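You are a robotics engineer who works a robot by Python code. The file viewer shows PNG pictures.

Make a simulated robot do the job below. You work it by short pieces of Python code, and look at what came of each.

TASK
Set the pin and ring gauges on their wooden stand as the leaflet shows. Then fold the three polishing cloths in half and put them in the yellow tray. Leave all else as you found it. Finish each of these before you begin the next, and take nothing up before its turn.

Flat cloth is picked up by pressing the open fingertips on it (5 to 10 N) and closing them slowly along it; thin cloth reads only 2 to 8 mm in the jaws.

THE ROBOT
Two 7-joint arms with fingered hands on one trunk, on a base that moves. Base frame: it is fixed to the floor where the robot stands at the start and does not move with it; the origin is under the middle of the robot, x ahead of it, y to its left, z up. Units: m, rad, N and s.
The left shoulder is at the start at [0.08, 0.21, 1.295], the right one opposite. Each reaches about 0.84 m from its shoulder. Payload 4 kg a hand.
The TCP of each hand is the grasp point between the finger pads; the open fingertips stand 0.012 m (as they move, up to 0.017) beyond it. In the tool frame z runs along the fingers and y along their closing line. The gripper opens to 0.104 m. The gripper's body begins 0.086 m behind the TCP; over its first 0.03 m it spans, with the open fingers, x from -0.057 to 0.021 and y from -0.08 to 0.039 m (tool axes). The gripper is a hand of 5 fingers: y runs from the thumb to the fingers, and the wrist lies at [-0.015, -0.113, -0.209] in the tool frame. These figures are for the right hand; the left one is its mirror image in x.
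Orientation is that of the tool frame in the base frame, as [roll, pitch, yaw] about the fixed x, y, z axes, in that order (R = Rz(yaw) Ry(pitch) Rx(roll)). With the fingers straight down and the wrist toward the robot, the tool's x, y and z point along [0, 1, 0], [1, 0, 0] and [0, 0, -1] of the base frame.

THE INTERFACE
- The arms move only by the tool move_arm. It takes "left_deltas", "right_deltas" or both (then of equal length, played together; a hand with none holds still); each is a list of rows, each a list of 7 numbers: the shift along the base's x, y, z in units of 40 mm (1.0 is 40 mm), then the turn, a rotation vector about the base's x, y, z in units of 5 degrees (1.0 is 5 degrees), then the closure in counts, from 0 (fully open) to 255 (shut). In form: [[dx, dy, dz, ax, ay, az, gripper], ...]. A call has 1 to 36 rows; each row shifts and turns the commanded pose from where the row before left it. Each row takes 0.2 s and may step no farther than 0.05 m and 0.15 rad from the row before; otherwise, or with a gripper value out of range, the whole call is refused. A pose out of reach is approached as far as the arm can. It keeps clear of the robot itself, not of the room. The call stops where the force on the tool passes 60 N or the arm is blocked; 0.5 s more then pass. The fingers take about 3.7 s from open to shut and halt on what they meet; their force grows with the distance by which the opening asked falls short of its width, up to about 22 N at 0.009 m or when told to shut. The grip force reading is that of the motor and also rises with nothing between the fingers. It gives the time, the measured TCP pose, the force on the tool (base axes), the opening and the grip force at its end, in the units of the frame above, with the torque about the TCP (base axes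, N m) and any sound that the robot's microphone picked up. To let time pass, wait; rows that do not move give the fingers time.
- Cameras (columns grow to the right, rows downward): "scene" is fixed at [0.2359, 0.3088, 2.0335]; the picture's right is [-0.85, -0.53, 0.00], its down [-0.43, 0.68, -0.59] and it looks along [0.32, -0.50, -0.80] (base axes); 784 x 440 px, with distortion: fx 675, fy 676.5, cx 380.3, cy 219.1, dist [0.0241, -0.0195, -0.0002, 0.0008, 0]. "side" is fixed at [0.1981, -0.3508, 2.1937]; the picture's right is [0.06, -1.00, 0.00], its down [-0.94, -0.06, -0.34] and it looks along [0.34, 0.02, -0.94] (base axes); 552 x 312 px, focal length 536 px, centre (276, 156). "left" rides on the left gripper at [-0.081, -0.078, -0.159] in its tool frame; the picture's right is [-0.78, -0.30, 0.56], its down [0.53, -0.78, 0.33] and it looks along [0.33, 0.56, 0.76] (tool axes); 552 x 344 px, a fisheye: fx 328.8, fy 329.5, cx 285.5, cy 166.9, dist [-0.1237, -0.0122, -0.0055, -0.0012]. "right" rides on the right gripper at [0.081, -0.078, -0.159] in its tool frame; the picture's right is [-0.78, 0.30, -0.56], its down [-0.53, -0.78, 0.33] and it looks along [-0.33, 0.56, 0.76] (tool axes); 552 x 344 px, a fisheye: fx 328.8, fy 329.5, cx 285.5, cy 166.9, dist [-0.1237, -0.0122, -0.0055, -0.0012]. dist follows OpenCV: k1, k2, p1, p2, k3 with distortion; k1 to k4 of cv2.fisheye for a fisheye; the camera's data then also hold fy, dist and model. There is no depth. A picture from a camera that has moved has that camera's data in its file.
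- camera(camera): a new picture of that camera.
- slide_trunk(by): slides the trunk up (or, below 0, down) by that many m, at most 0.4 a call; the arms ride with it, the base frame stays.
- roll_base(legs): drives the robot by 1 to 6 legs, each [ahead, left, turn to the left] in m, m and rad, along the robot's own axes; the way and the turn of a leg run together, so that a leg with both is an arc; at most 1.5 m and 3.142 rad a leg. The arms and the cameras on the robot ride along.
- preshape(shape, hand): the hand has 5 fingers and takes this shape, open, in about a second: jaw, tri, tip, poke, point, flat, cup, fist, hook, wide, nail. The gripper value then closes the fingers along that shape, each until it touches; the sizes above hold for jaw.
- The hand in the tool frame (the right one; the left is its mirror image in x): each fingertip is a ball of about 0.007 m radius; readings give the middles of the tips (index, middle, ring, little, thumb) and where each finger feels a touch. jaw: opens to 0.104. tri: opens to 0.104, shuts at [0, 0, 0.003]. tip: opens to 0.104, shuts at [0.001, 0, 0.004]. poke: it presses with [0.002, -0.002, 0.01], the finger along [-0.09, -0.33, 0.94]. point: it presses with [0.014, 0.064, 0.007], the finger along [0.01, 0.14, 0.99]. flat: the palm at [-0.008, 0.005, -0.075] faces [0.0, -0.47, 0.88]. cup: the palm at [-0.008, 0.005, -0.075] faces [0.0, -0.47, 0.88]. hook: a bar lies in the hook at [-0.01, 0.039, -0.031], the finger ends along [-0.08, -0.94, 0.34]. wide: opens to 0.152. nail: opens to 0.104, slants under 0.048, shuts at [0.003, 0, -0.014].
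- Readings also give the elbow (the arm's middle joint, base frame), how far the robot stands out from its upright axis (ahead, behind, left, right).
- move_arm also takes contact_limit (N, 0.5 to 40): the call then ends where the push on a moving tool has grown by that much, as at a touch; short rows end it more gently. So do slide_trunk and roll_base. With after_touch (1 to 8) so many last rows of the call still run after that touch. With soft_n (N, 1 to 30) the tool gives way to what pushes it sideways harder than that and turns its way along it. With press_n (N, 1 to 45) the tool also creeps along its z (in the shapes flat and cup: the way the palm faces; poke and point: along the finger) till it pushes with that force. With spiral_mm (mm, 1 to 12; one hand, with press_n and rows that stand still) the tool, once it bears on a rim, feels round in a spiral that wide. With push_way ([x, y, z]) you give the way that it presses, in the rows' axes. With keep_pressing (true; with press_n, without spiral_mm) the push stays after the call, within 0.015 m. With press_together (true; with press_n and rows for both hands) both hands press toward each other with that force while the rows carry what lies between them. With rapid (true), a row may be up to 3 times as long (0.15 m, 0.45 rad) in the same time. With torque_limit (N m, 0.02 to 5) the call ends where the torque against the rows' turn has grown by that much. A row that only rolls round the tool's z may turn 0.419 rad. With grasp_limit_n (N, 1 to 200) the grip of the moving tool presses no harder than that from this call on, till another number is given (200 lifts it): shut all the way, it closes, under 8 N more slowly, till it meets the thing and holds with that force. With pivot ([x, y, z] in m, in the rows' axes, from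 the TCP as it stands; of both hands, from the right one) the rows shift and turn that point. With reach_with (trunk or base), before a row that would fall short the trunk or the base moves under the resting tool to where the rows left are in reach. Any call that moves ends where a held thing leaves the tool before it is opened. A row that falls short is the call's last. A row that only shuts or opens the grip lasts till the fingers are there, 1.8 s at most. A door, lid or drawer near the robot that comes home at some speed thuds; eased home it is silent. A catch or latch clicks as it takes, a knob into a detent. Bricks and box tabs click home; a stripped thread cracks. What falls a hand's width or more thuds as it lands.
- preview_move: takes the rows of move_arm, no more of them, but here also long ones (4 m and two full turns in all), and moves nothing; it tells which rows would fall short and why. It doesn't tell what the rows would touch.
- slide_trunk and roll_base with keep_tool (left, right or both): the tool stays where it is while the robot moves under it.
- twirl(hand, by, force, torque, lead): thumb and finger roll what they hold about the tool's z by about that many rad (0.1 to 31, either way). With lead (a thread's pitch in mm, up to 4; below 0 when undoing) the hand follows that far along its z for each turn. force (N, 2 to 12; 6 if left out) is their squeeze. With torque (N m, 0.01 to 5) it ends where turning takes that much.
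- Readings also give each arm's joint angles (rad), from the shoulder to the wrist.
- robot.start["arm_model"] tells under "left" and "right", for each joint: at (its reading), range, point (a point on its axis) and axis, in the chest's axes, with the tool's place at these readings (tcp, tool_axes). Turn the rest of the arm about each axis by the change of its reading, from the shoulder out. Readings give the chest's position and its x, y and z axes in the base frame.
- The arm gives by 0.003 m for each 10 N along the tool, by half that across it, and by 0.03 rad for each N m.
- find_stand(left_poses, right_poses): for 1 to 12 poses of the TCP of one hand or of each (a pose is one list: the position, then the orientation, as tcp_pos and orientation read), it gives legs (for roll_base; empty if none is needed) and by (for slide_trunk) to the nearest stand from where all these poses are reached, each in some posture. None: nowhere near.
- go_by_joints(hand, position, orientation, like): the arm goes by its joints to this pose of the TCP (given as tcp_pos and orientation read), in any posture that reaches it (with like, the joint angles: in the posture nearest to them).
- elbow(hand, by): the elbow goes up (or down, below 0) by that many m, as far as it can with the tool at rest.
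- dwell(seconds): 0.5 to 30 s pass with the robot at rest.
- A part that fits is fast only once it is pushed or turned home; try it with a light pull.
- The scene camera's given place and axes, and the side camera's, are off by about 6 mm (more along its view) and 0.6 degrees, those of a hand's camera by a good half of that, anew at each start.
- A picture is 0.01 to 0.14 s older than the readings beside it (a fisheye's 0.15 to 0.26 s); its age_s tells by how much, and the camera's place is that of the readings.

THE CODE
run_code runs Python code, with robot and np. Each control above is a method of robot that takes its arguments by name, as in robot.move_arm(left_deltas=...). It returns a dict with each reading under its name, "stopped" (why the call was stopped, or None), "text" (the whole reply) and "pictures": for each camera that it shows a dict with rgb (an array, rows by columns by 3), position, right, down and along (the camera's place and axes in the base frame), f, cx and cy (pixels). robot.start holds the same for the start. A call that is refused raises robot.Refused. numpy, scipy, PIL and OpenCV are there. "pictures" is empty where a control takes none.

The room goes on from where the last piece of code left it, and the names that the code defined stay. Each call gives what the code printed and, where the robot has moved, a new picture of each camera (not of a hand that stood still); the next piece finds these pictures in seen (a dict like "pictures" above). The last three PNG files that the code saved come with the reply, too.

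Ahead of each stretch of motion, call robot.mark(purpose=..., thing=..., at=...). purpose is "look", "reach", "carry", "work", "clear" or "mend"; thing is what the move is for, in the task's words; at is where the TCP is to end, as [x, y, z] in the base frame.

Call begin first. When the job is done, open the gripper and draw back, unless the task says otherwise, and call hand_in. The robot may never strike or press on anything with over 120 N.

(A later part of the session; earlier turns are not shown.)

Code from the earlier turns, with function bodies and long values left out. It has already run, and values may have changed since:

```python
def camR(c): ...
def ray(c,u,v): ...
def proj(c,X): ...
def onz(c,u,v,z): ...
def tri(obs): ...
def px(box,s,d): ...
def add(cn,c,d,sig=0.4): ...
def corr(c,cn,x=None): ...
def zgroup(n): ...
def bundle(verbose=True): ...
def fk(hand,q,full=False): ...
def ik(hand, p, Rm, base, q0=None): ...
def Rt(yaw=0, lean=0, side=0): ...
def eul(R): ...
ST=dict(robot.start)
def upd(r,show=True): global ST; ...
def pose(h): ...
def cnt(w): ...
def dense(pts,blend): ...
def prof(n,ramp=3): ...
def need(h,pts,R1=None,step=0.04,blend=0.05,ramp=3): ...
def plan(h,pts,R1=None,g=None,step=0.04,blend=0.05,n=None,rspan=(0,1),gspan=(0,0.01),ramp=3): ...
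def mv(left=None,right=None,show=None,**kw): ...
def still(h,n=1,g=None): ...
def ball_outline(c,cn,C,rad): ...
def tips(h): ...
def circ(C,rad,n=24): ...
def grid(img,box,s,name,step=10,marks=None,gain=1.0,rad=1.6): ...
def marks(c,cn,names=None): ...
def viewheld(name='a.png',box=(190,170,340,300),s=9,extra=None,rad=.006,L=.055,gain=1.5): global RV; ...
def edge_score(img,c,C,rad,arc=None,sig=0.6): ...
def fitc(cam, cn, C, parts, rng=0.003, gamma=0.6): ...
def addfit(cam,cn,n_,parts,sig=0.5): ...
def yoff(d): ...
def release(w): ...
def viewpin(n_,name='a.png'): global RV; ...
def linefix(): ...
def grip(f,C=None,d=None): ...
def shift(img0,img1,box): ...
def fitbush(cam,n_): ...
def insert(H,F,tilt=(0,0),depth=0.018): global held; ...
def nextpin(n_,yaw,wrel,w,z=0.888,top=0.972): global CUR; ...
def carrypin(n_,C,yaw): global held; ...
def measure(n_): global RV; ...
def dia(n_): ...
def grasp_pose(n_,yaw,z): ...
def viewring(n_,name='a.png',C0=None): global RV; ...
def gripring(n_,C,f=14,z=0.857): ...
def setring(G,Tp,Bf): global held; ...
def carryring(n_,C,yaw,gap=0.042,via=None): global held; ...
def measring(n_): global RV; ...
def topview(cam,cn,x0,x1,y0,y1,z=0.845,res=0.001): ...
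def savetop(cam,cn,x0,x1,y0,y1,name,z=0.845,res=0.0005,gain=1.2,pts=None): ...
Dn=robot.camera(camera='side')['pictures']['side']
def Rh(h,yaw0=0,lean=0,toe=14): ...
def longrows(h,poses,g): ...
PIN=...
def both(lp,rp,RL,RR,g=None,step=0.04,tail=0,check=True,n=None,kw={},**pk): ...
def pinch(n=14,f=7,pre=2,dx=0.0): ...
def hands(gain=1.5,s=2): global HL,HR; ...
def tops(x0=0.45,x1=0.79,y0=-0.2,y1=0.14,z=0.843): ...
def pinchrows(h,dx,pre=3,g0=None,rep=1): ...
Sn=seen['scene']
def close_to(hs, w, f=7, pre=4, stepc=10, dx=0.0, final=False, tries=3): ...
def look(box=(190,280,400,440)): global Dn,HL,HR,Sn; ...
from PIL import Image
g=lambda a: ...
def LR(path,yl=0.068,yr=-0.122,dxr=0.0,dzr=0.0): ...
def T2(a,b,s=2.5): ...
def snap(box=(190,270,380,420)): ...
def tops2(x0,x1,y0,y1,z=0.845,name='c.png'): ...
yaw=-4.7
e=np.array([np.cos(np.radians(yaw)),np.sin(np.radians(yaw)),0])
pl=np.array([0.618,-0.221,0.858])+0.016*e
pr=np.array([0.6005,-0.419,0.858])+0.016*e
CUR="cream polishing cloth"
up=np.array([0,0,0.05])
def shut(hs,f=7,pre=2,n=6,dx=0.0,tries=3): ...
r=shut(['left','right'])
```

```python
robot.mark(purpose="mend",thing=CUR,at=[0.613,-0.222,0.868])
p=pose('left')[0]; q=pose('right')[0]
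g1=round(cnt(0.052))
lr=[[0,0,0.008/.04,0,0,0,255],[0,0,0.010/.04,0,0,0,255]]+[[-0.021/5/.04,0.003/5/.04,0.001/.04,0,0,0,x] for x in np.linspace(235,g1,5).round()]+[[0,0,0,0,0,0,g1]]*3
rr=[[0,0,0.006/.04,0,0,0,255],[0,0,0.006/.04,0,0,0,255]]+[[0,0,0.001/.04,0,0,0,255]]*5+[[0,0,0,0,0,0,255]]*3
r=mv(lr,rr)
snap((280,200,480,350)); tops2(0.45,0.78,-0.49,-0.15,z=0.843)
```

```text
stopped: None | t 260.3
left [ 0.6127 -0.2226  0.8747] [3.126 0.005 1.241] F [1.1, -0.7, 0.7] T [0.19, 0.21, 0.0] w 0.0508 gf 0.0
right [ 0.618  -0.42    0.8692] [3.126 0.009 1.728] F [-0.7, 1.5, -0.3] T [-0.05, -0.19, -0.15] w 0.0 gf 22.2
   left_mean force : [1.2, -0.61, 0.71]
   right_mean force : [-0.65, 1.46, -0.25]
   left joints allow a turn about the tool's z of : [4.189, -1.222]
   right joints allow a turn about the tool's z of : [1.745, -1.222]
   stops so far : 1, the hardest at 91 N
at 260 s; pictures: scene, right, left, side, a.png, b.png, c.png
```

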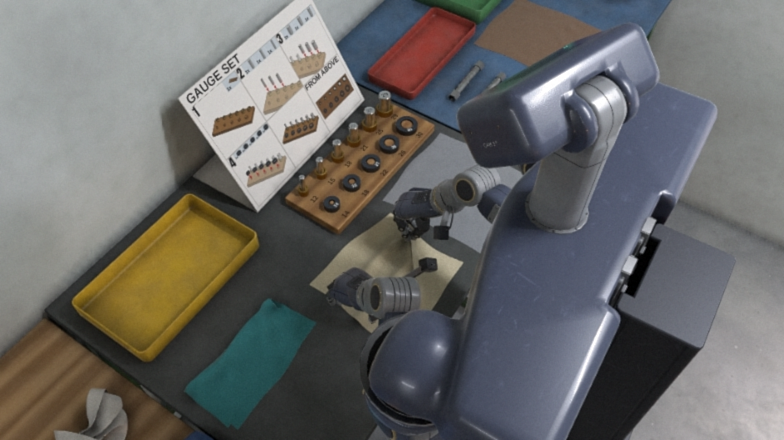

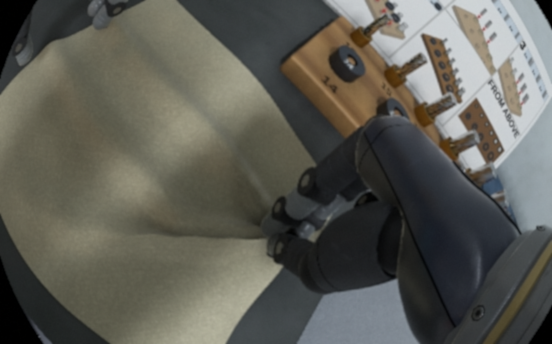

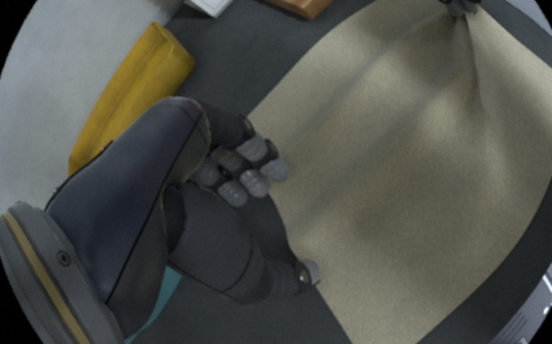

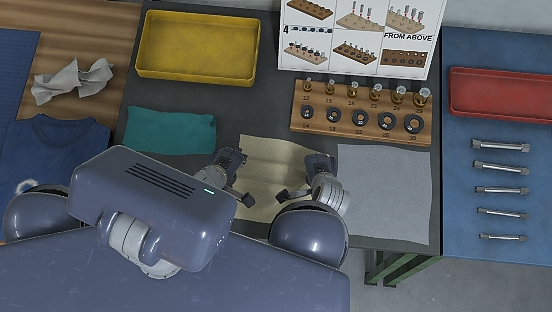

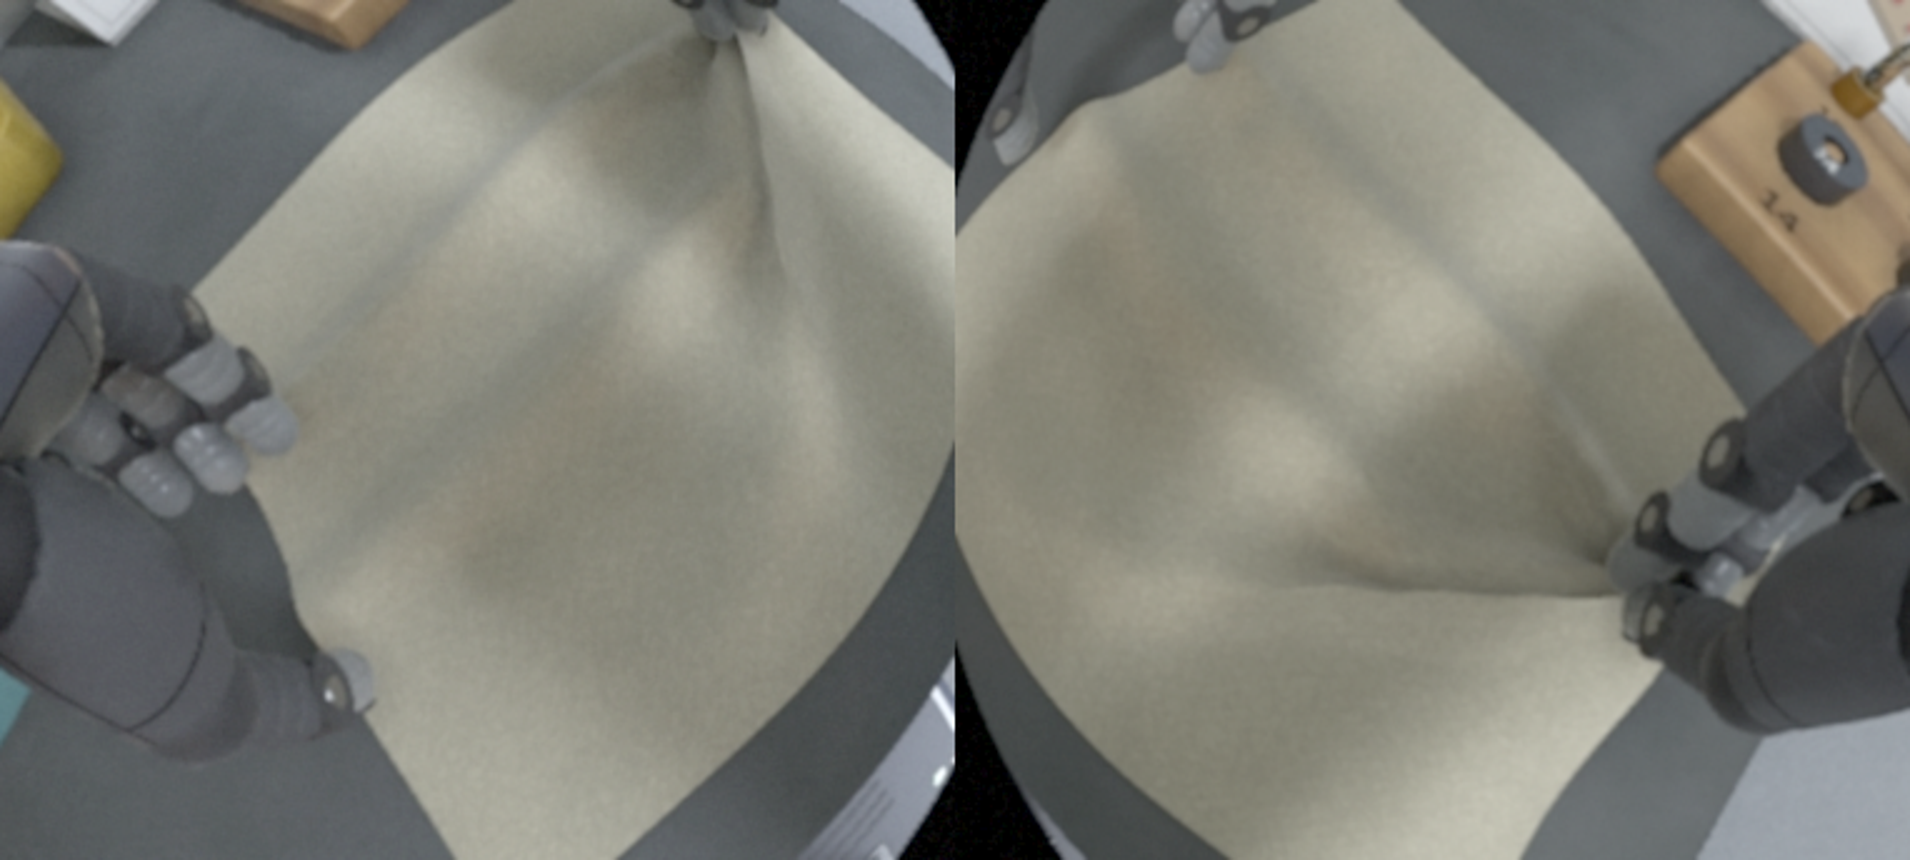

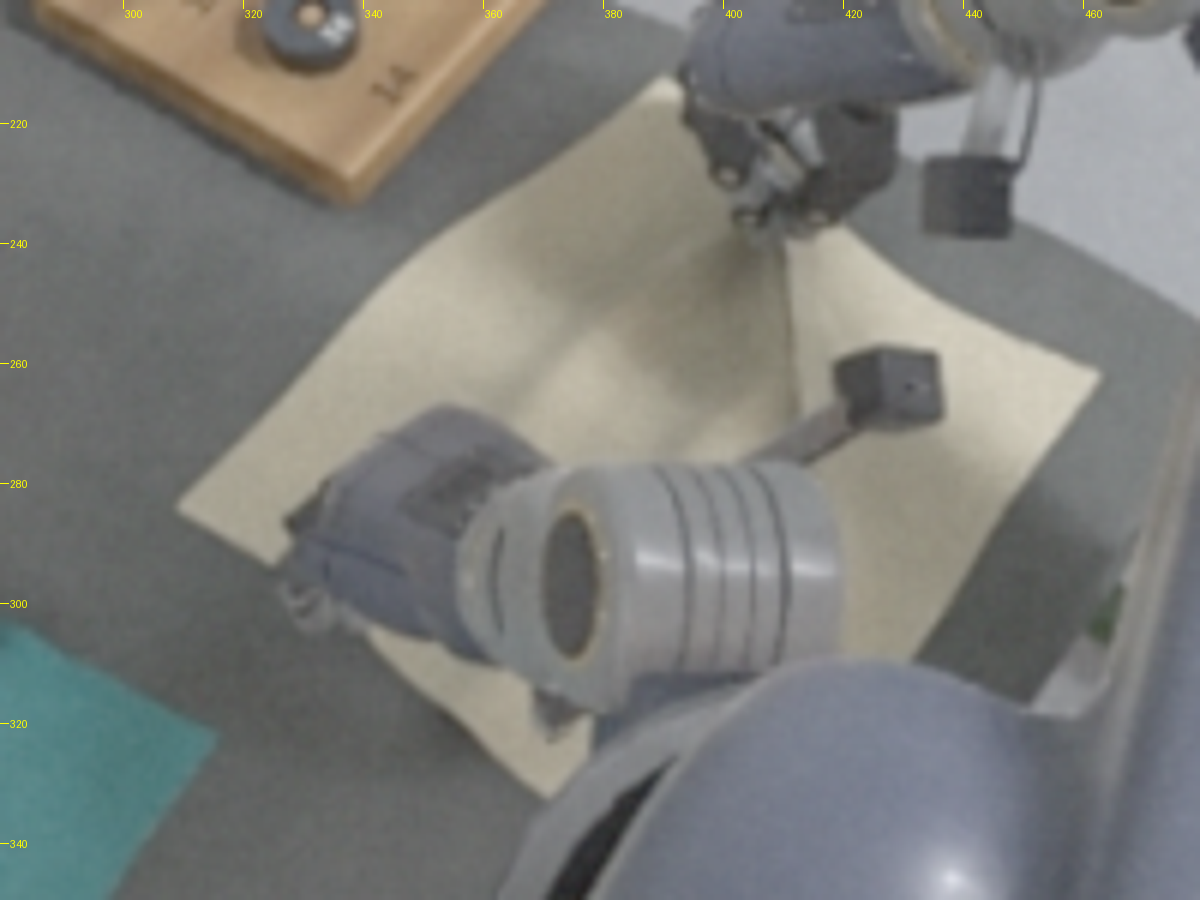

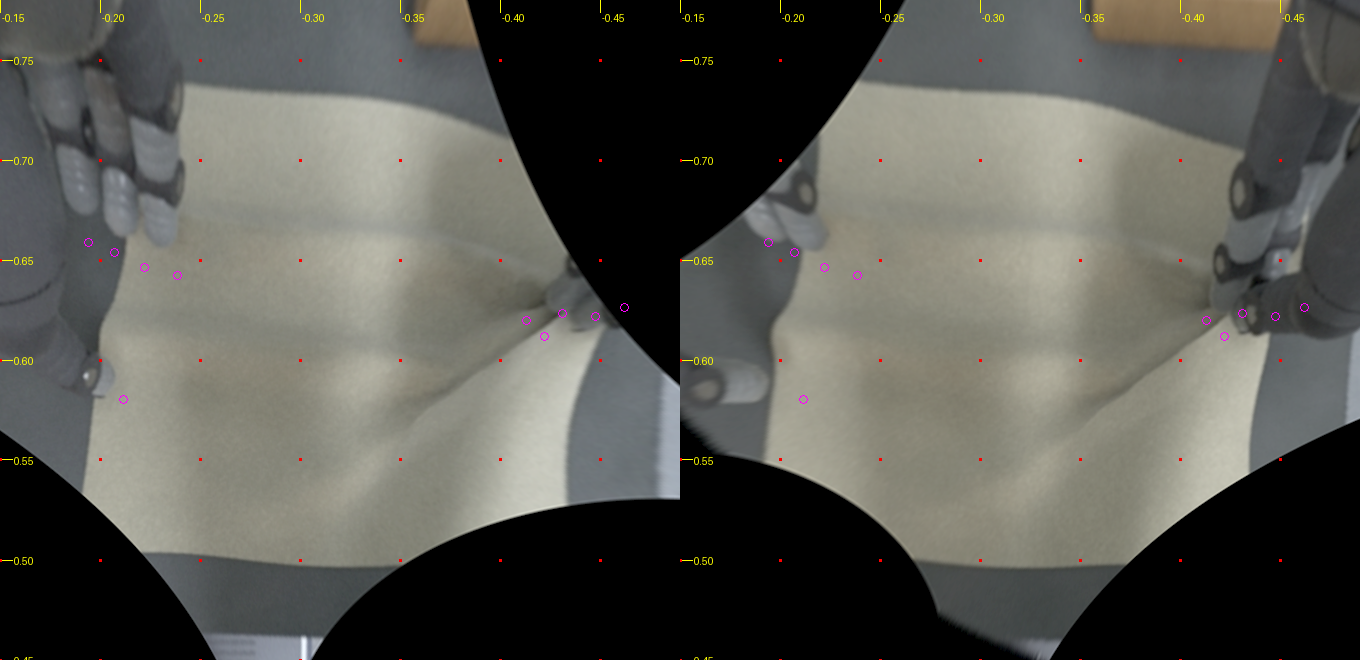

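```python
robot.mark(purpose="mend",thing=CUR,at=[0.633,-0.234,0.853])
g1=round(cnt(0.086))
rows=plan('left',[np.array([0.630,-0.233,0.872]),np.array([0.633,-0.234,0.857])],Rh('left',-4.7,1.2),g=g1,n=8,blend=0.008,ramp=2)
r=mv(rows)
r=mv(still('left',5),press_n=8)
print(np.round(tips('left'),4))
r=mv([[0,0,0,0,0,0,x] for x in (130,221,221)])
print(np.round(tips('left'),4))
snap((280,200,480,350)); tops2(0.45,0.78,-0.49,-0.15,z=0.843)
```

```text
stopped: None | t 262.4
left [ 0.6334 -0.2341  0.8572] [ 3.121 -0.004  1.241] F [0.7, -0.1, 1.4] T [-0.07, 0.18, 0.0] w 0.0871 gf 0.0
   left joints allow a turn about the tool's z of : [4.014, -1.396]
   stops so far : 1, the hardest at 91 N
stopped: None | t 263.5
left [ 0.6343 -0.2344  0.8519] [ 3.122 -0.002  1.241] F [1.5, -0.9, 6.8] T [0.18, 0.45, 0.03] w 0.0871 gf 0.1
   left_mean force : [1.15, -0.63, 2.75]
   right_mean force : [-0.73, 1.47, -0.16]
   left joints allow a turn about the tool's z of : [4.014, -1.396]
   stops so far : 1, the hardest at 91 N
[[ 0.6792 -0.2557  0.8491]
 [ 0.6852 -0.2401  0.8485]
 [ 0.6909 -0.2245  0.8518]
 [ 0.6922 -0.2097  0.867 ]
 [ 0.5852 -0.2176  0.8477]]
stopped: None | t 265.4
left [ 0.6344 -0.2347  0.8504] [ 3.117 -0.002  1.241] F [1.6, -2.8, 3.1] T [0.15, -0.14, 0.14] w 0.0154 gf 17.3
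   left_mean force : [0.74, -1.04, 5.54]
   right_mean force : [-0.59, 1.59, -0.27]
   left joints allow a turn about the tool's z of : [4.014, -1.396]
   stops so far : 1, the hardest at 91 N
[[ 0.6405 -0.2418  0.8485]
 [ 0.6454 -0.2268  0.8496]
 [ 0.652  -0.2112  0.8519]
 [ 0.658  -0.1975  0.8631]
 [ 0.6285 -0.2332  0.8523]]
at 266 s; pictures: scene, left, side, a.png, b.png, c.png
```

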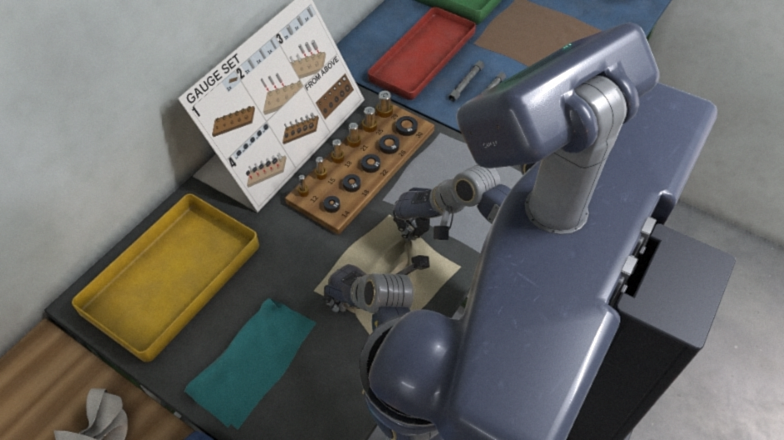

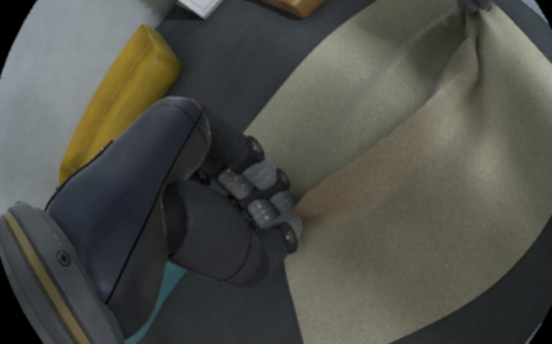

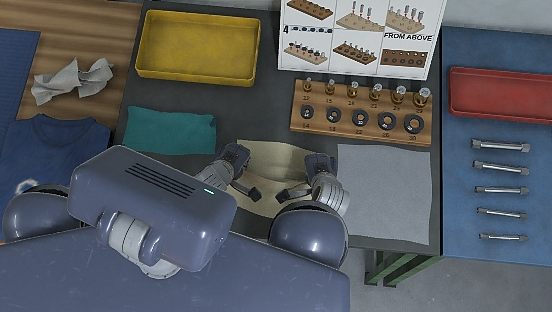

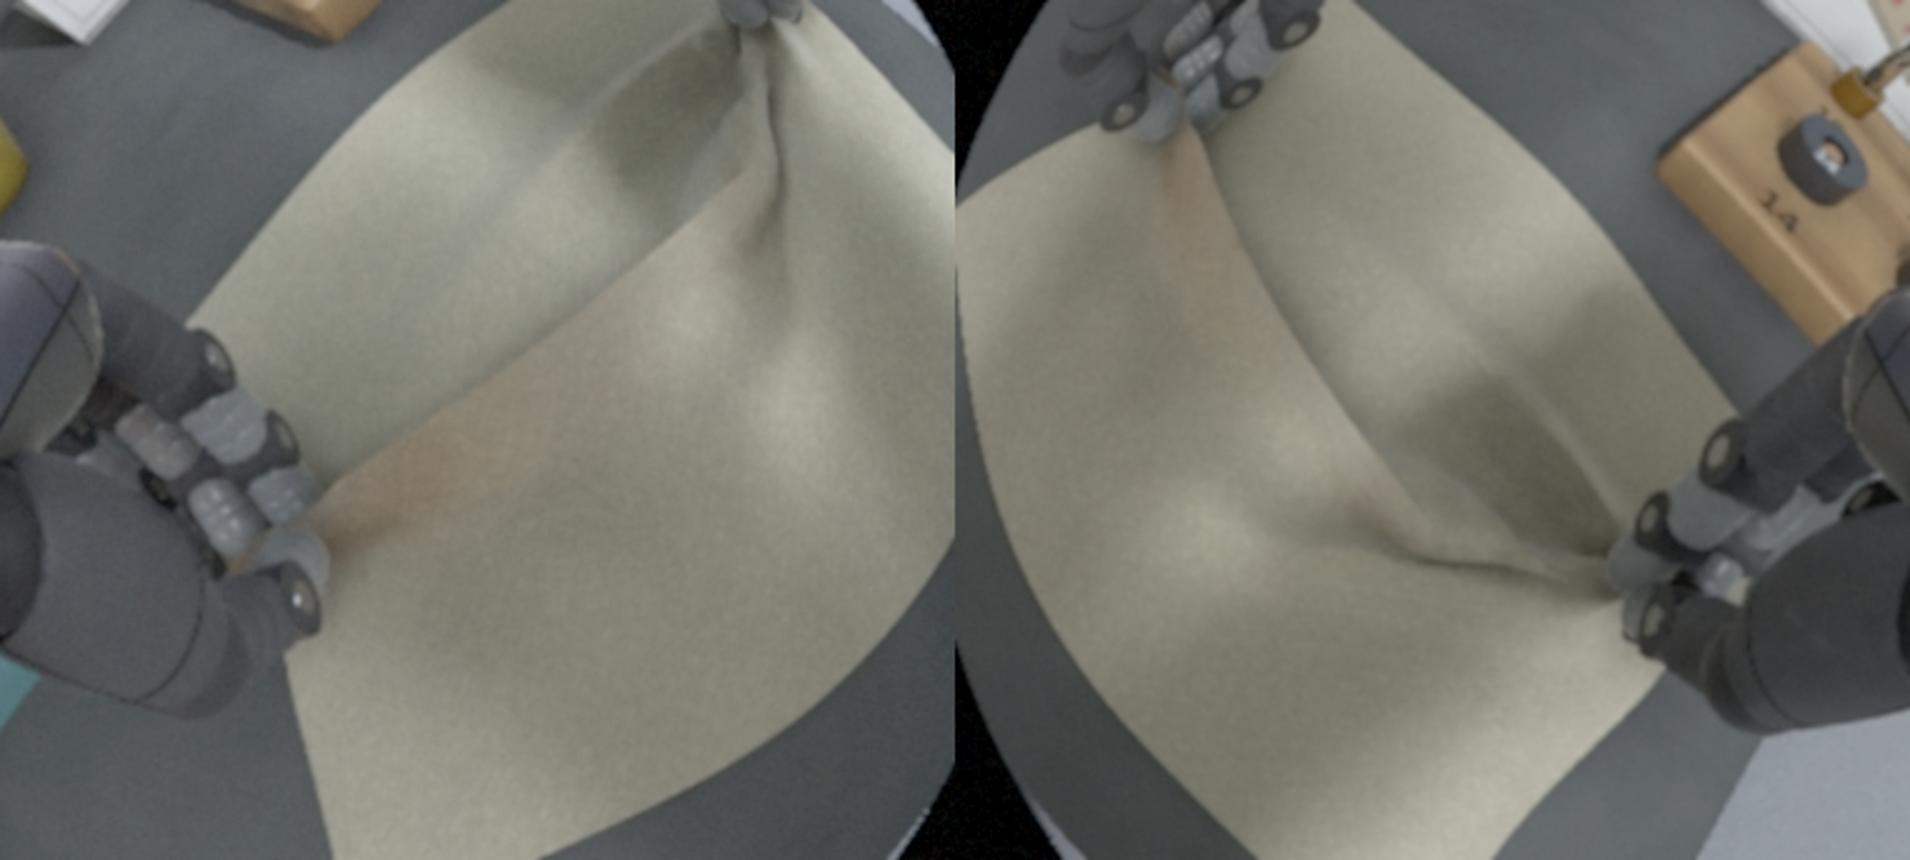

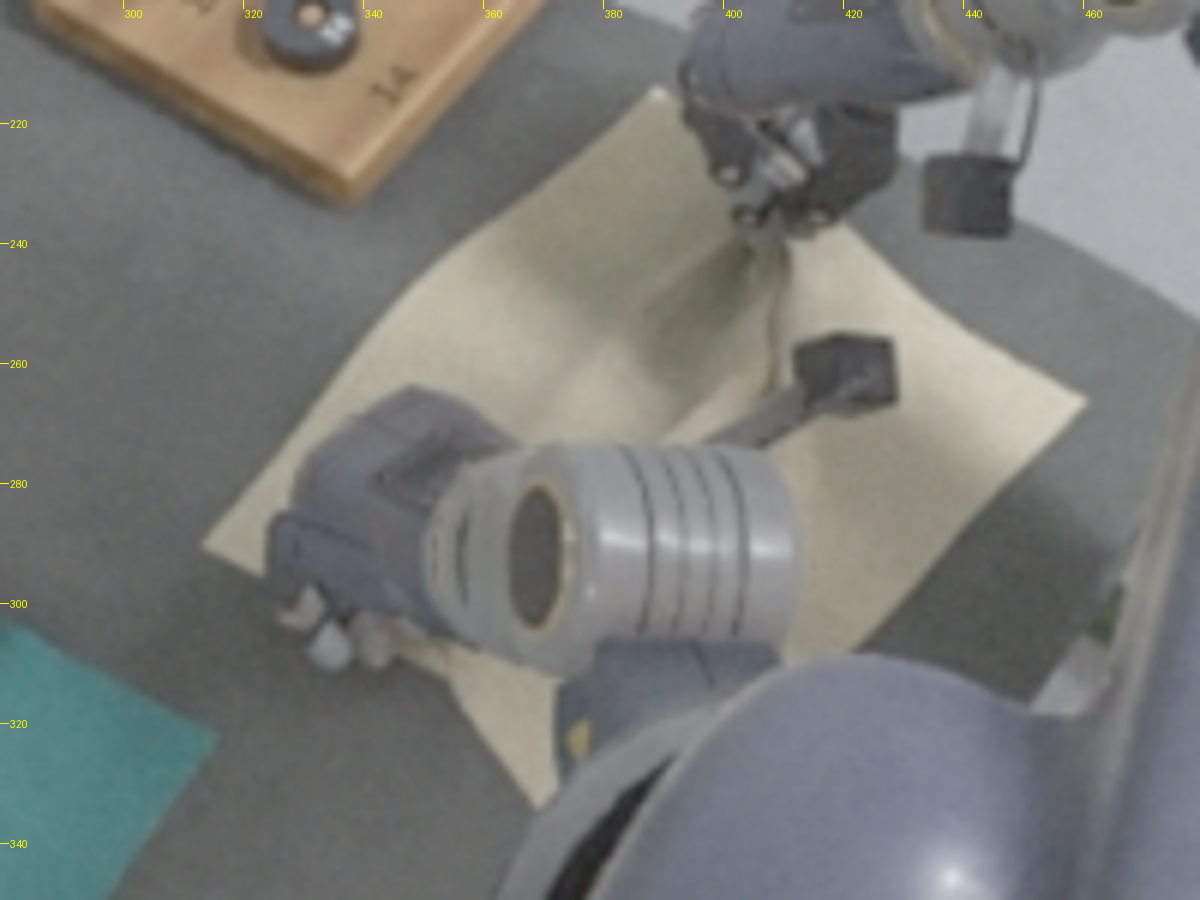

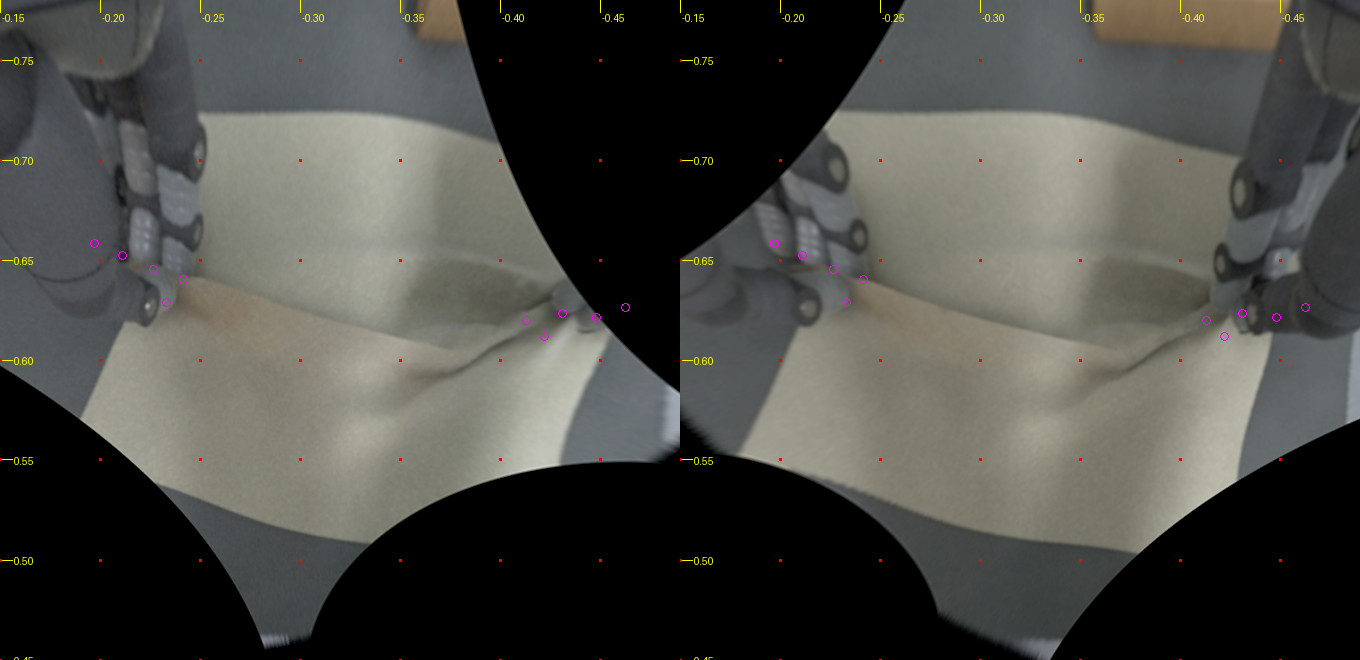

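```python
robot.mark(purpose="work",thing=CUR,at=[0.69,-0.234,0.965])
r=mv([[0,0,0.003/.04,0,0,0,255],[0,0,0.003/.04,0,0,0,255],[0,0,0.002/.04,0,0,0,255]])
lp=[np.array([0.636,-0.233,0.93]),np.array([0.69,-0.234,0.968])]
rp=[np.array([0.619,-0.423,0.948]),np.array([0.675,-0.427,0.986])]
r=both(lp,rp,Rh('left',-4.7,6),Rh('right',-4.7,6),step=0.02,tail=3,blend=0.03)
snap((280,170,480,330))
Image.fromarray(g(HL['rgb'])).resize((1380,860),Image.BICUBIC).save('a.png')
Image.fromarray(g(HR['rgb'])).resize((1380,860),Image.BICUBIC).save('c.png')
```

```text
stopped: None | t 267.1
left [ 0.6337 -0.2343  0.8565] [ 3.121 -0.005  1.243] F [1.4, -0.8, -0.5] T [0.05, 0.0, 0.01] w 0.0 gf 21.5
   left joints allow a turn about the tool's z of : [4.014, -1.396]
   stops so far : 1, the hardest at 91 N
stopped: None | t 270.4
left [ 0.6897 -0.2332  0.9682] [ 3.04  -0.024  1.245] F [-0.6, -2.1, 0.3] T [0.1, 0.02, -0.13] w 0.0 gf 21.8
right [ 0.6749 -0.4269  0.9859] [3.039 0.026 1.734] F [0.4, 0.5, 1.9] T [0.0, 0.2, -0.09] w 0.0 gf 21.8
   left_mean force : [-0.6, -1.52, 0.28]
   right_mean force : [0.51, 0.47, 1.99]
   left joints allow a turn about the tool's z of : [4.014, -3.142]
   right joints allow a turn about the tool's z of : [1.396, -0.873]
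   stops so far : 1, the hardest at 91 N
at 271 s; pictures: scene, right, left, side, b.png, a.png, c.png
```

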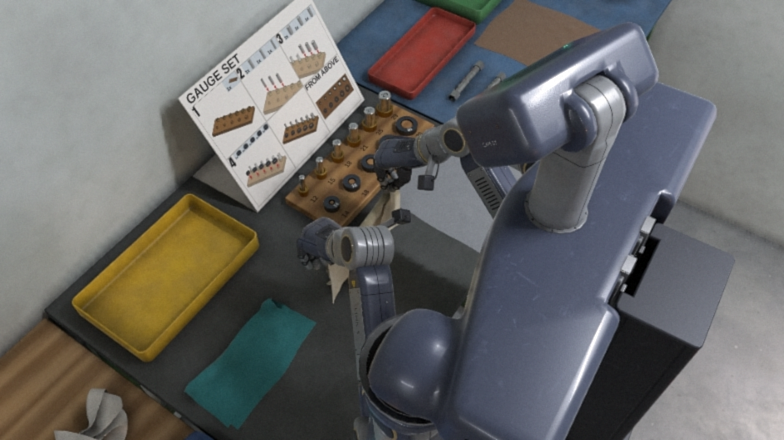

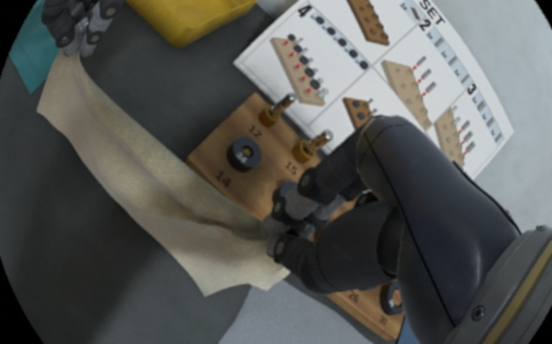

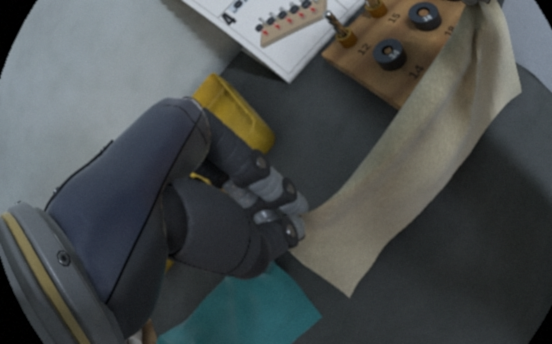

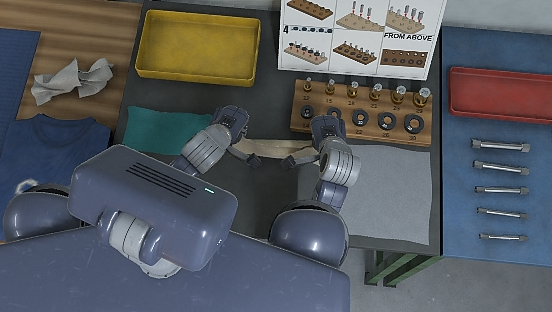

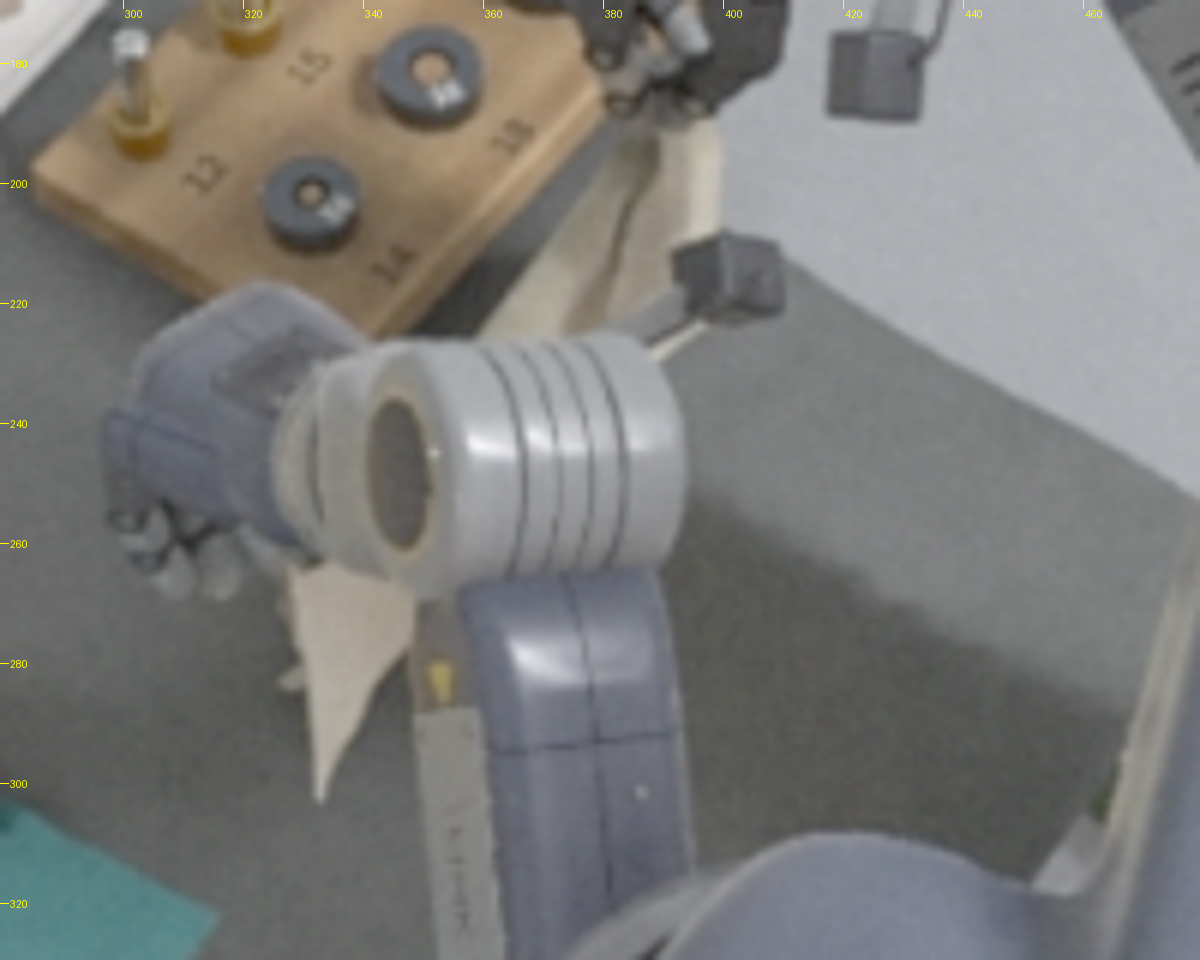

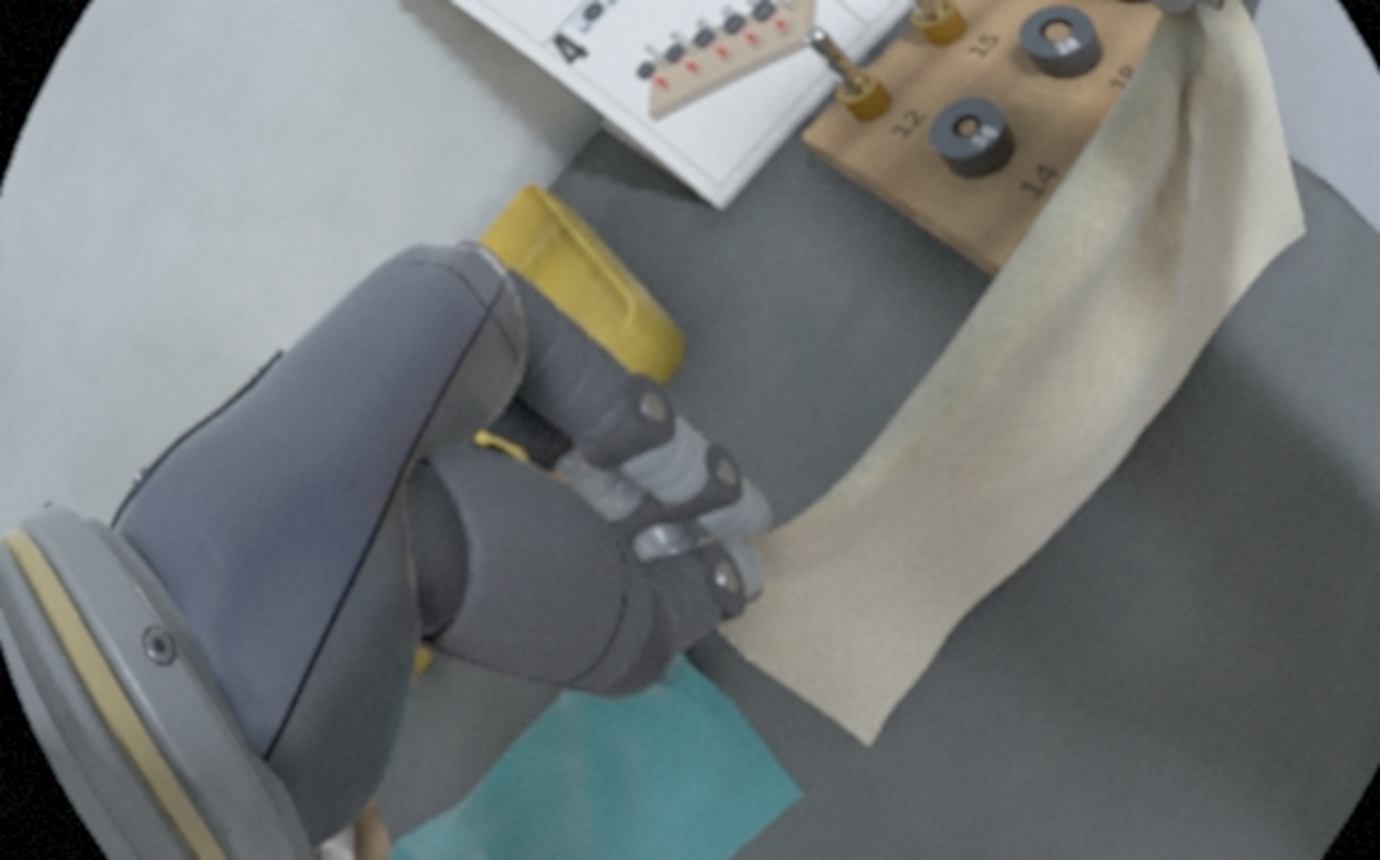

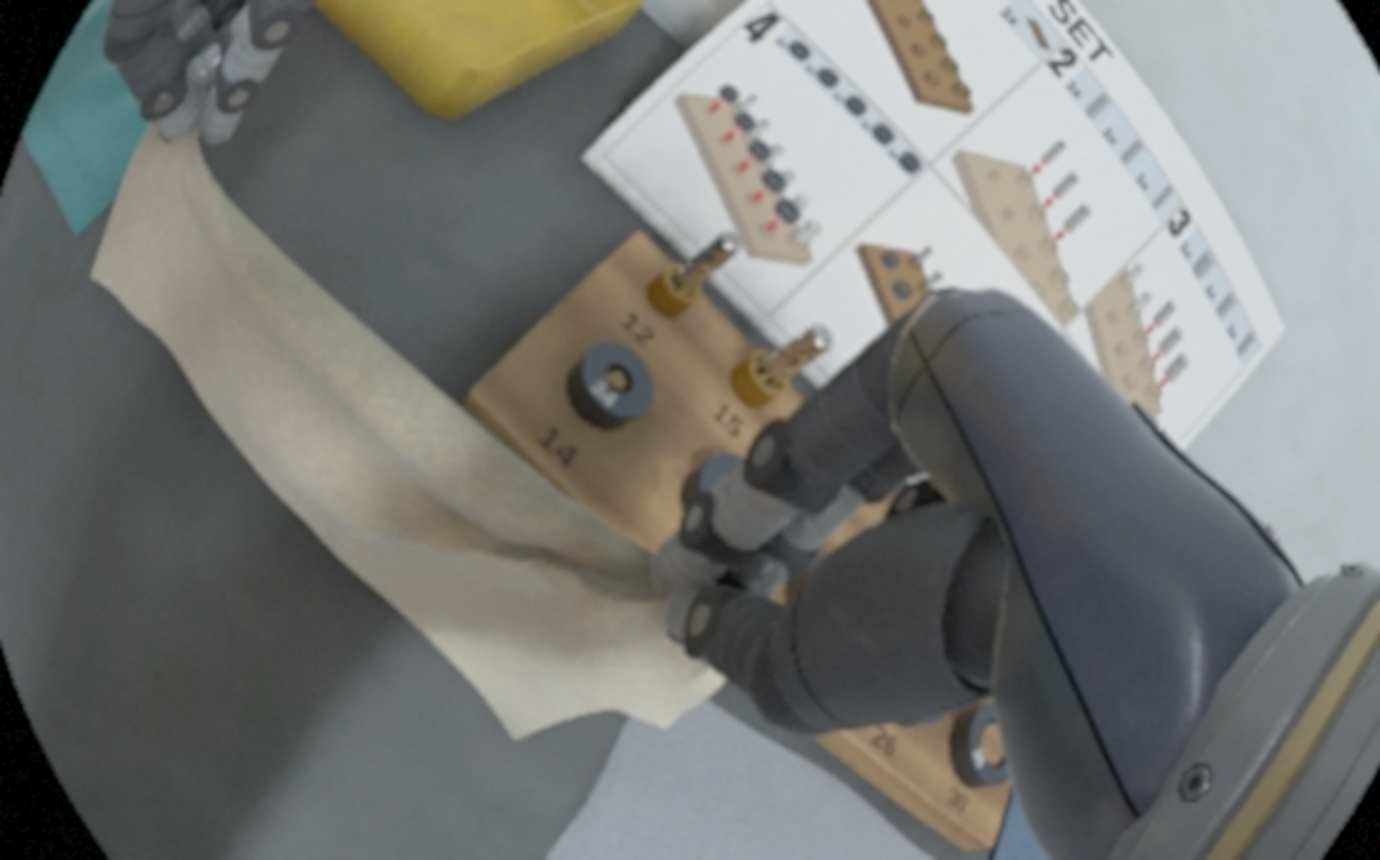

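```python
for n,a,b in [('NL',(868,745),(92,276)),('NR',(1306,230),(516,741))]:
    print(n,T2(a,b))
cS=corr(Sn,'scene')
for z in (0.843,0.86,0.88,0.9): print(z,onz(cS,326.3,284.2,z),onz(cS,332.8,302.8,z))
print(np.round(tips('left'),3),np.round(tips('right'),3))
grid(Sn['rgb'],(300,250,370,310),16,'a.png',gain=1.5,step=10)
grid(Dn['rgb'],(215,110,355,190),10,'b.png',gain=1.5,step=10)
```

```text
NL (array([ 0.6662, -0.1948,  0.8605]), array([0.23, 0.17]))
NR (array([ 0.6529, -0.4485,  0.8552]), array([0.94, 1.04]))
0.843 [ 0.7092 -0.2417  0.843 ] [ 0.6736 -0.2129  0.843 ]
0.86 [ 0.7024 -0.2339  0.86  ] [ 0.6673 -0.2055  0.86  ]
0.88 [ 0.6945 -0.2247  0.88  ] [ 0.66   -0.1968  0.88  ]
0.9 [ 0.6866 -0.2155  0.9   ] [ 0.6527 -0.1881  0.9   ]
[[ 0.692 -0.242  0.963]
 [ 0.693 -0.223  0.965]
 [ 0.698 -0.206  0.969]
 [ 0.703 -0.194  0.982]
 [ 0.683 -0.233  0.965]] [[ 0.677 -0.42   0.982]
 [ 0.682 -0.437  0.983]
 [ 0.679 -0.455  0.986]
 [ 0.682 -0.469  0.999]
 [ 0.669 -0.429  0.984]]
at 271 s; pictures: a.png, b.png
```

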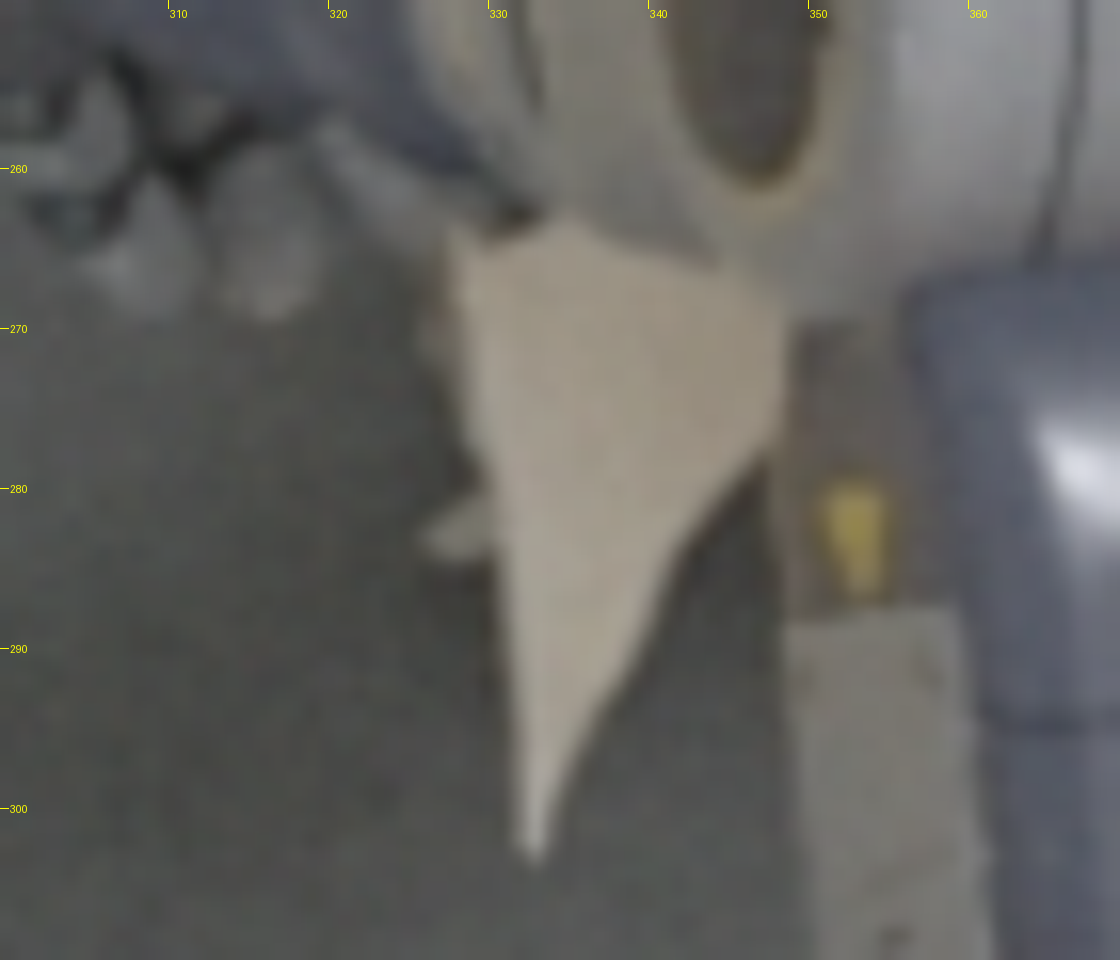

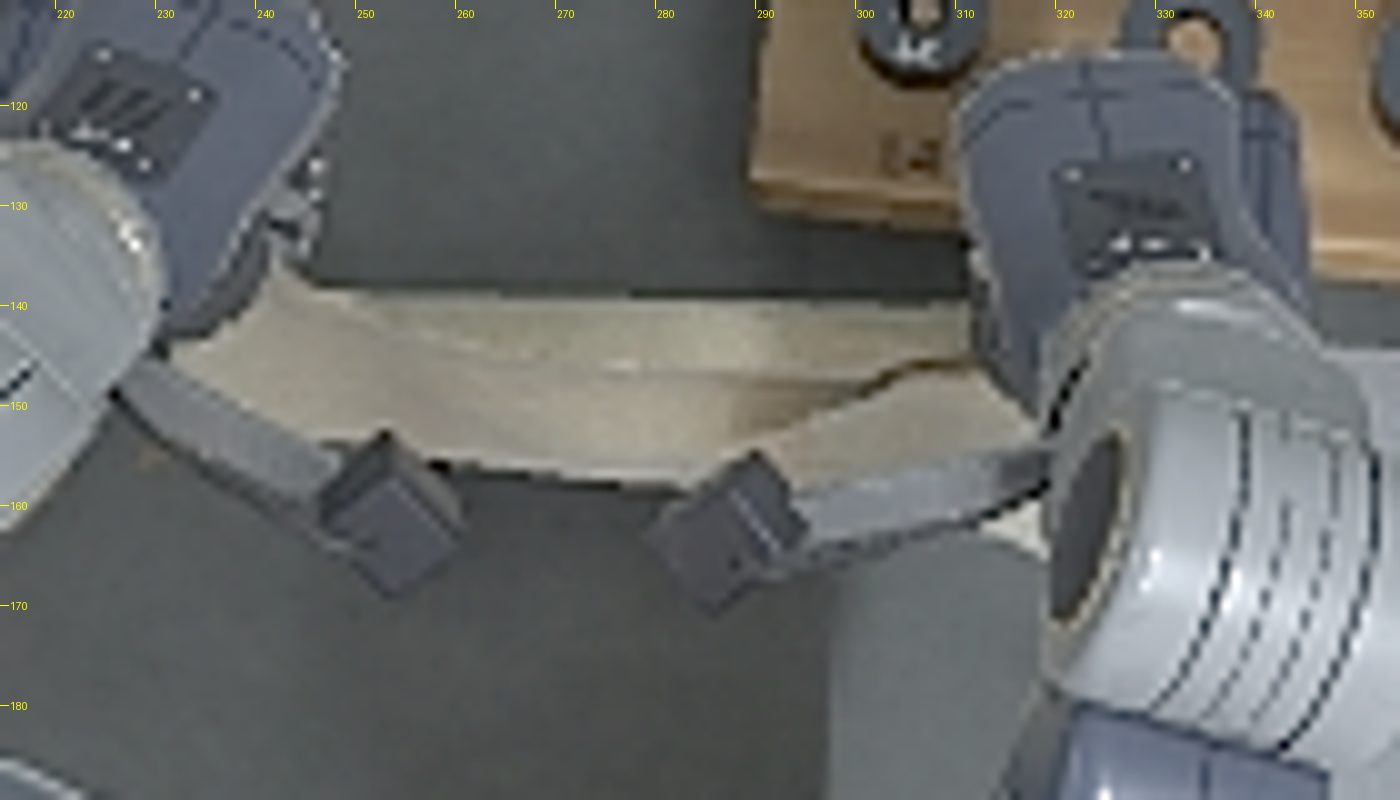

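```python
robot.mark(purpose="work",thing=CUR,at=[0.672,-0.231,0.922])
lp=[np.array([x,-0.232,z]) for x,z in [(0.728,0.968),(0.70,0.946),(0.668,0.938),(0.672,0.922)]]
rp=[np.array([x,-0.426,z]) for x,z in [(0.713,0.988),(0.685,0.967),(0.653,0.956),(0.657,0.932)]]
for h,p in (('left',[0.598,-0.228,0.866]),('right',[0.581,-0.422,0.866])):
    print(h,robot.preview_move(**{h+'_deltas':longrows(h,[(np.array(p),Rh(h,-4.7,8))],255)})['text'][:200])
r=both(lp,rp,Rh('left',-4.7,8),Rh('right',-4.7,8),step=0.015,tail=2,blend=0.012)
snap((280,170,480,330))
grid(Sn['rgb'],(300,250,380,320),14,'c.png',gain=1.5,step=10)
```

```text
left every row is in reach
left fingertips at the last pose, as now bent (base frame): [[0.601, -0.237, 0.861], [0.602, -0.218, 0.863], [0.607, -0.201, 0.866], [0.611, -0.188, 0.879], [0.592, -0.228, 0.863
right every row is in reach
right fingertips at the last pose, as now bent (base frame): [[0.583, -0.415, 0.862], [0.587, -0.432, 0.863], [0.584, -0.45, 0.867], [0.588, -0.464, 0.88], [0.575, -0.424, 0.863]
stopped: None | t 273.5
left [ 0.6721 -0.2322  0.9211] [ 3.007 -0.031  1.245] F [-1.2, -1.5, 0.5] T [0.23, -0.06, 0.35] w 0.0 gf 21.9
right [ 0.6576 -0.4262  0.9322] [3.007 0.035 1.725] F [1.5, 0.2, 1.7] T [-0.02, 0.34, 0.01] w 0.0 gf 21.8
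   left_mean force : [-0.87, -1.53, 0.51]
   right_mean force : [1.39, 0.25, 1.4]
   left joints allow a turn about the tool's z of : [4.189, -1.222]
   right joints allow a turn about the tool's z of : [1.745, -1.222]
   stops so far : 1, the hardest at 91 N
at 274 s; pictures: scene, right, left, side, a.png, b.png, c.png
```

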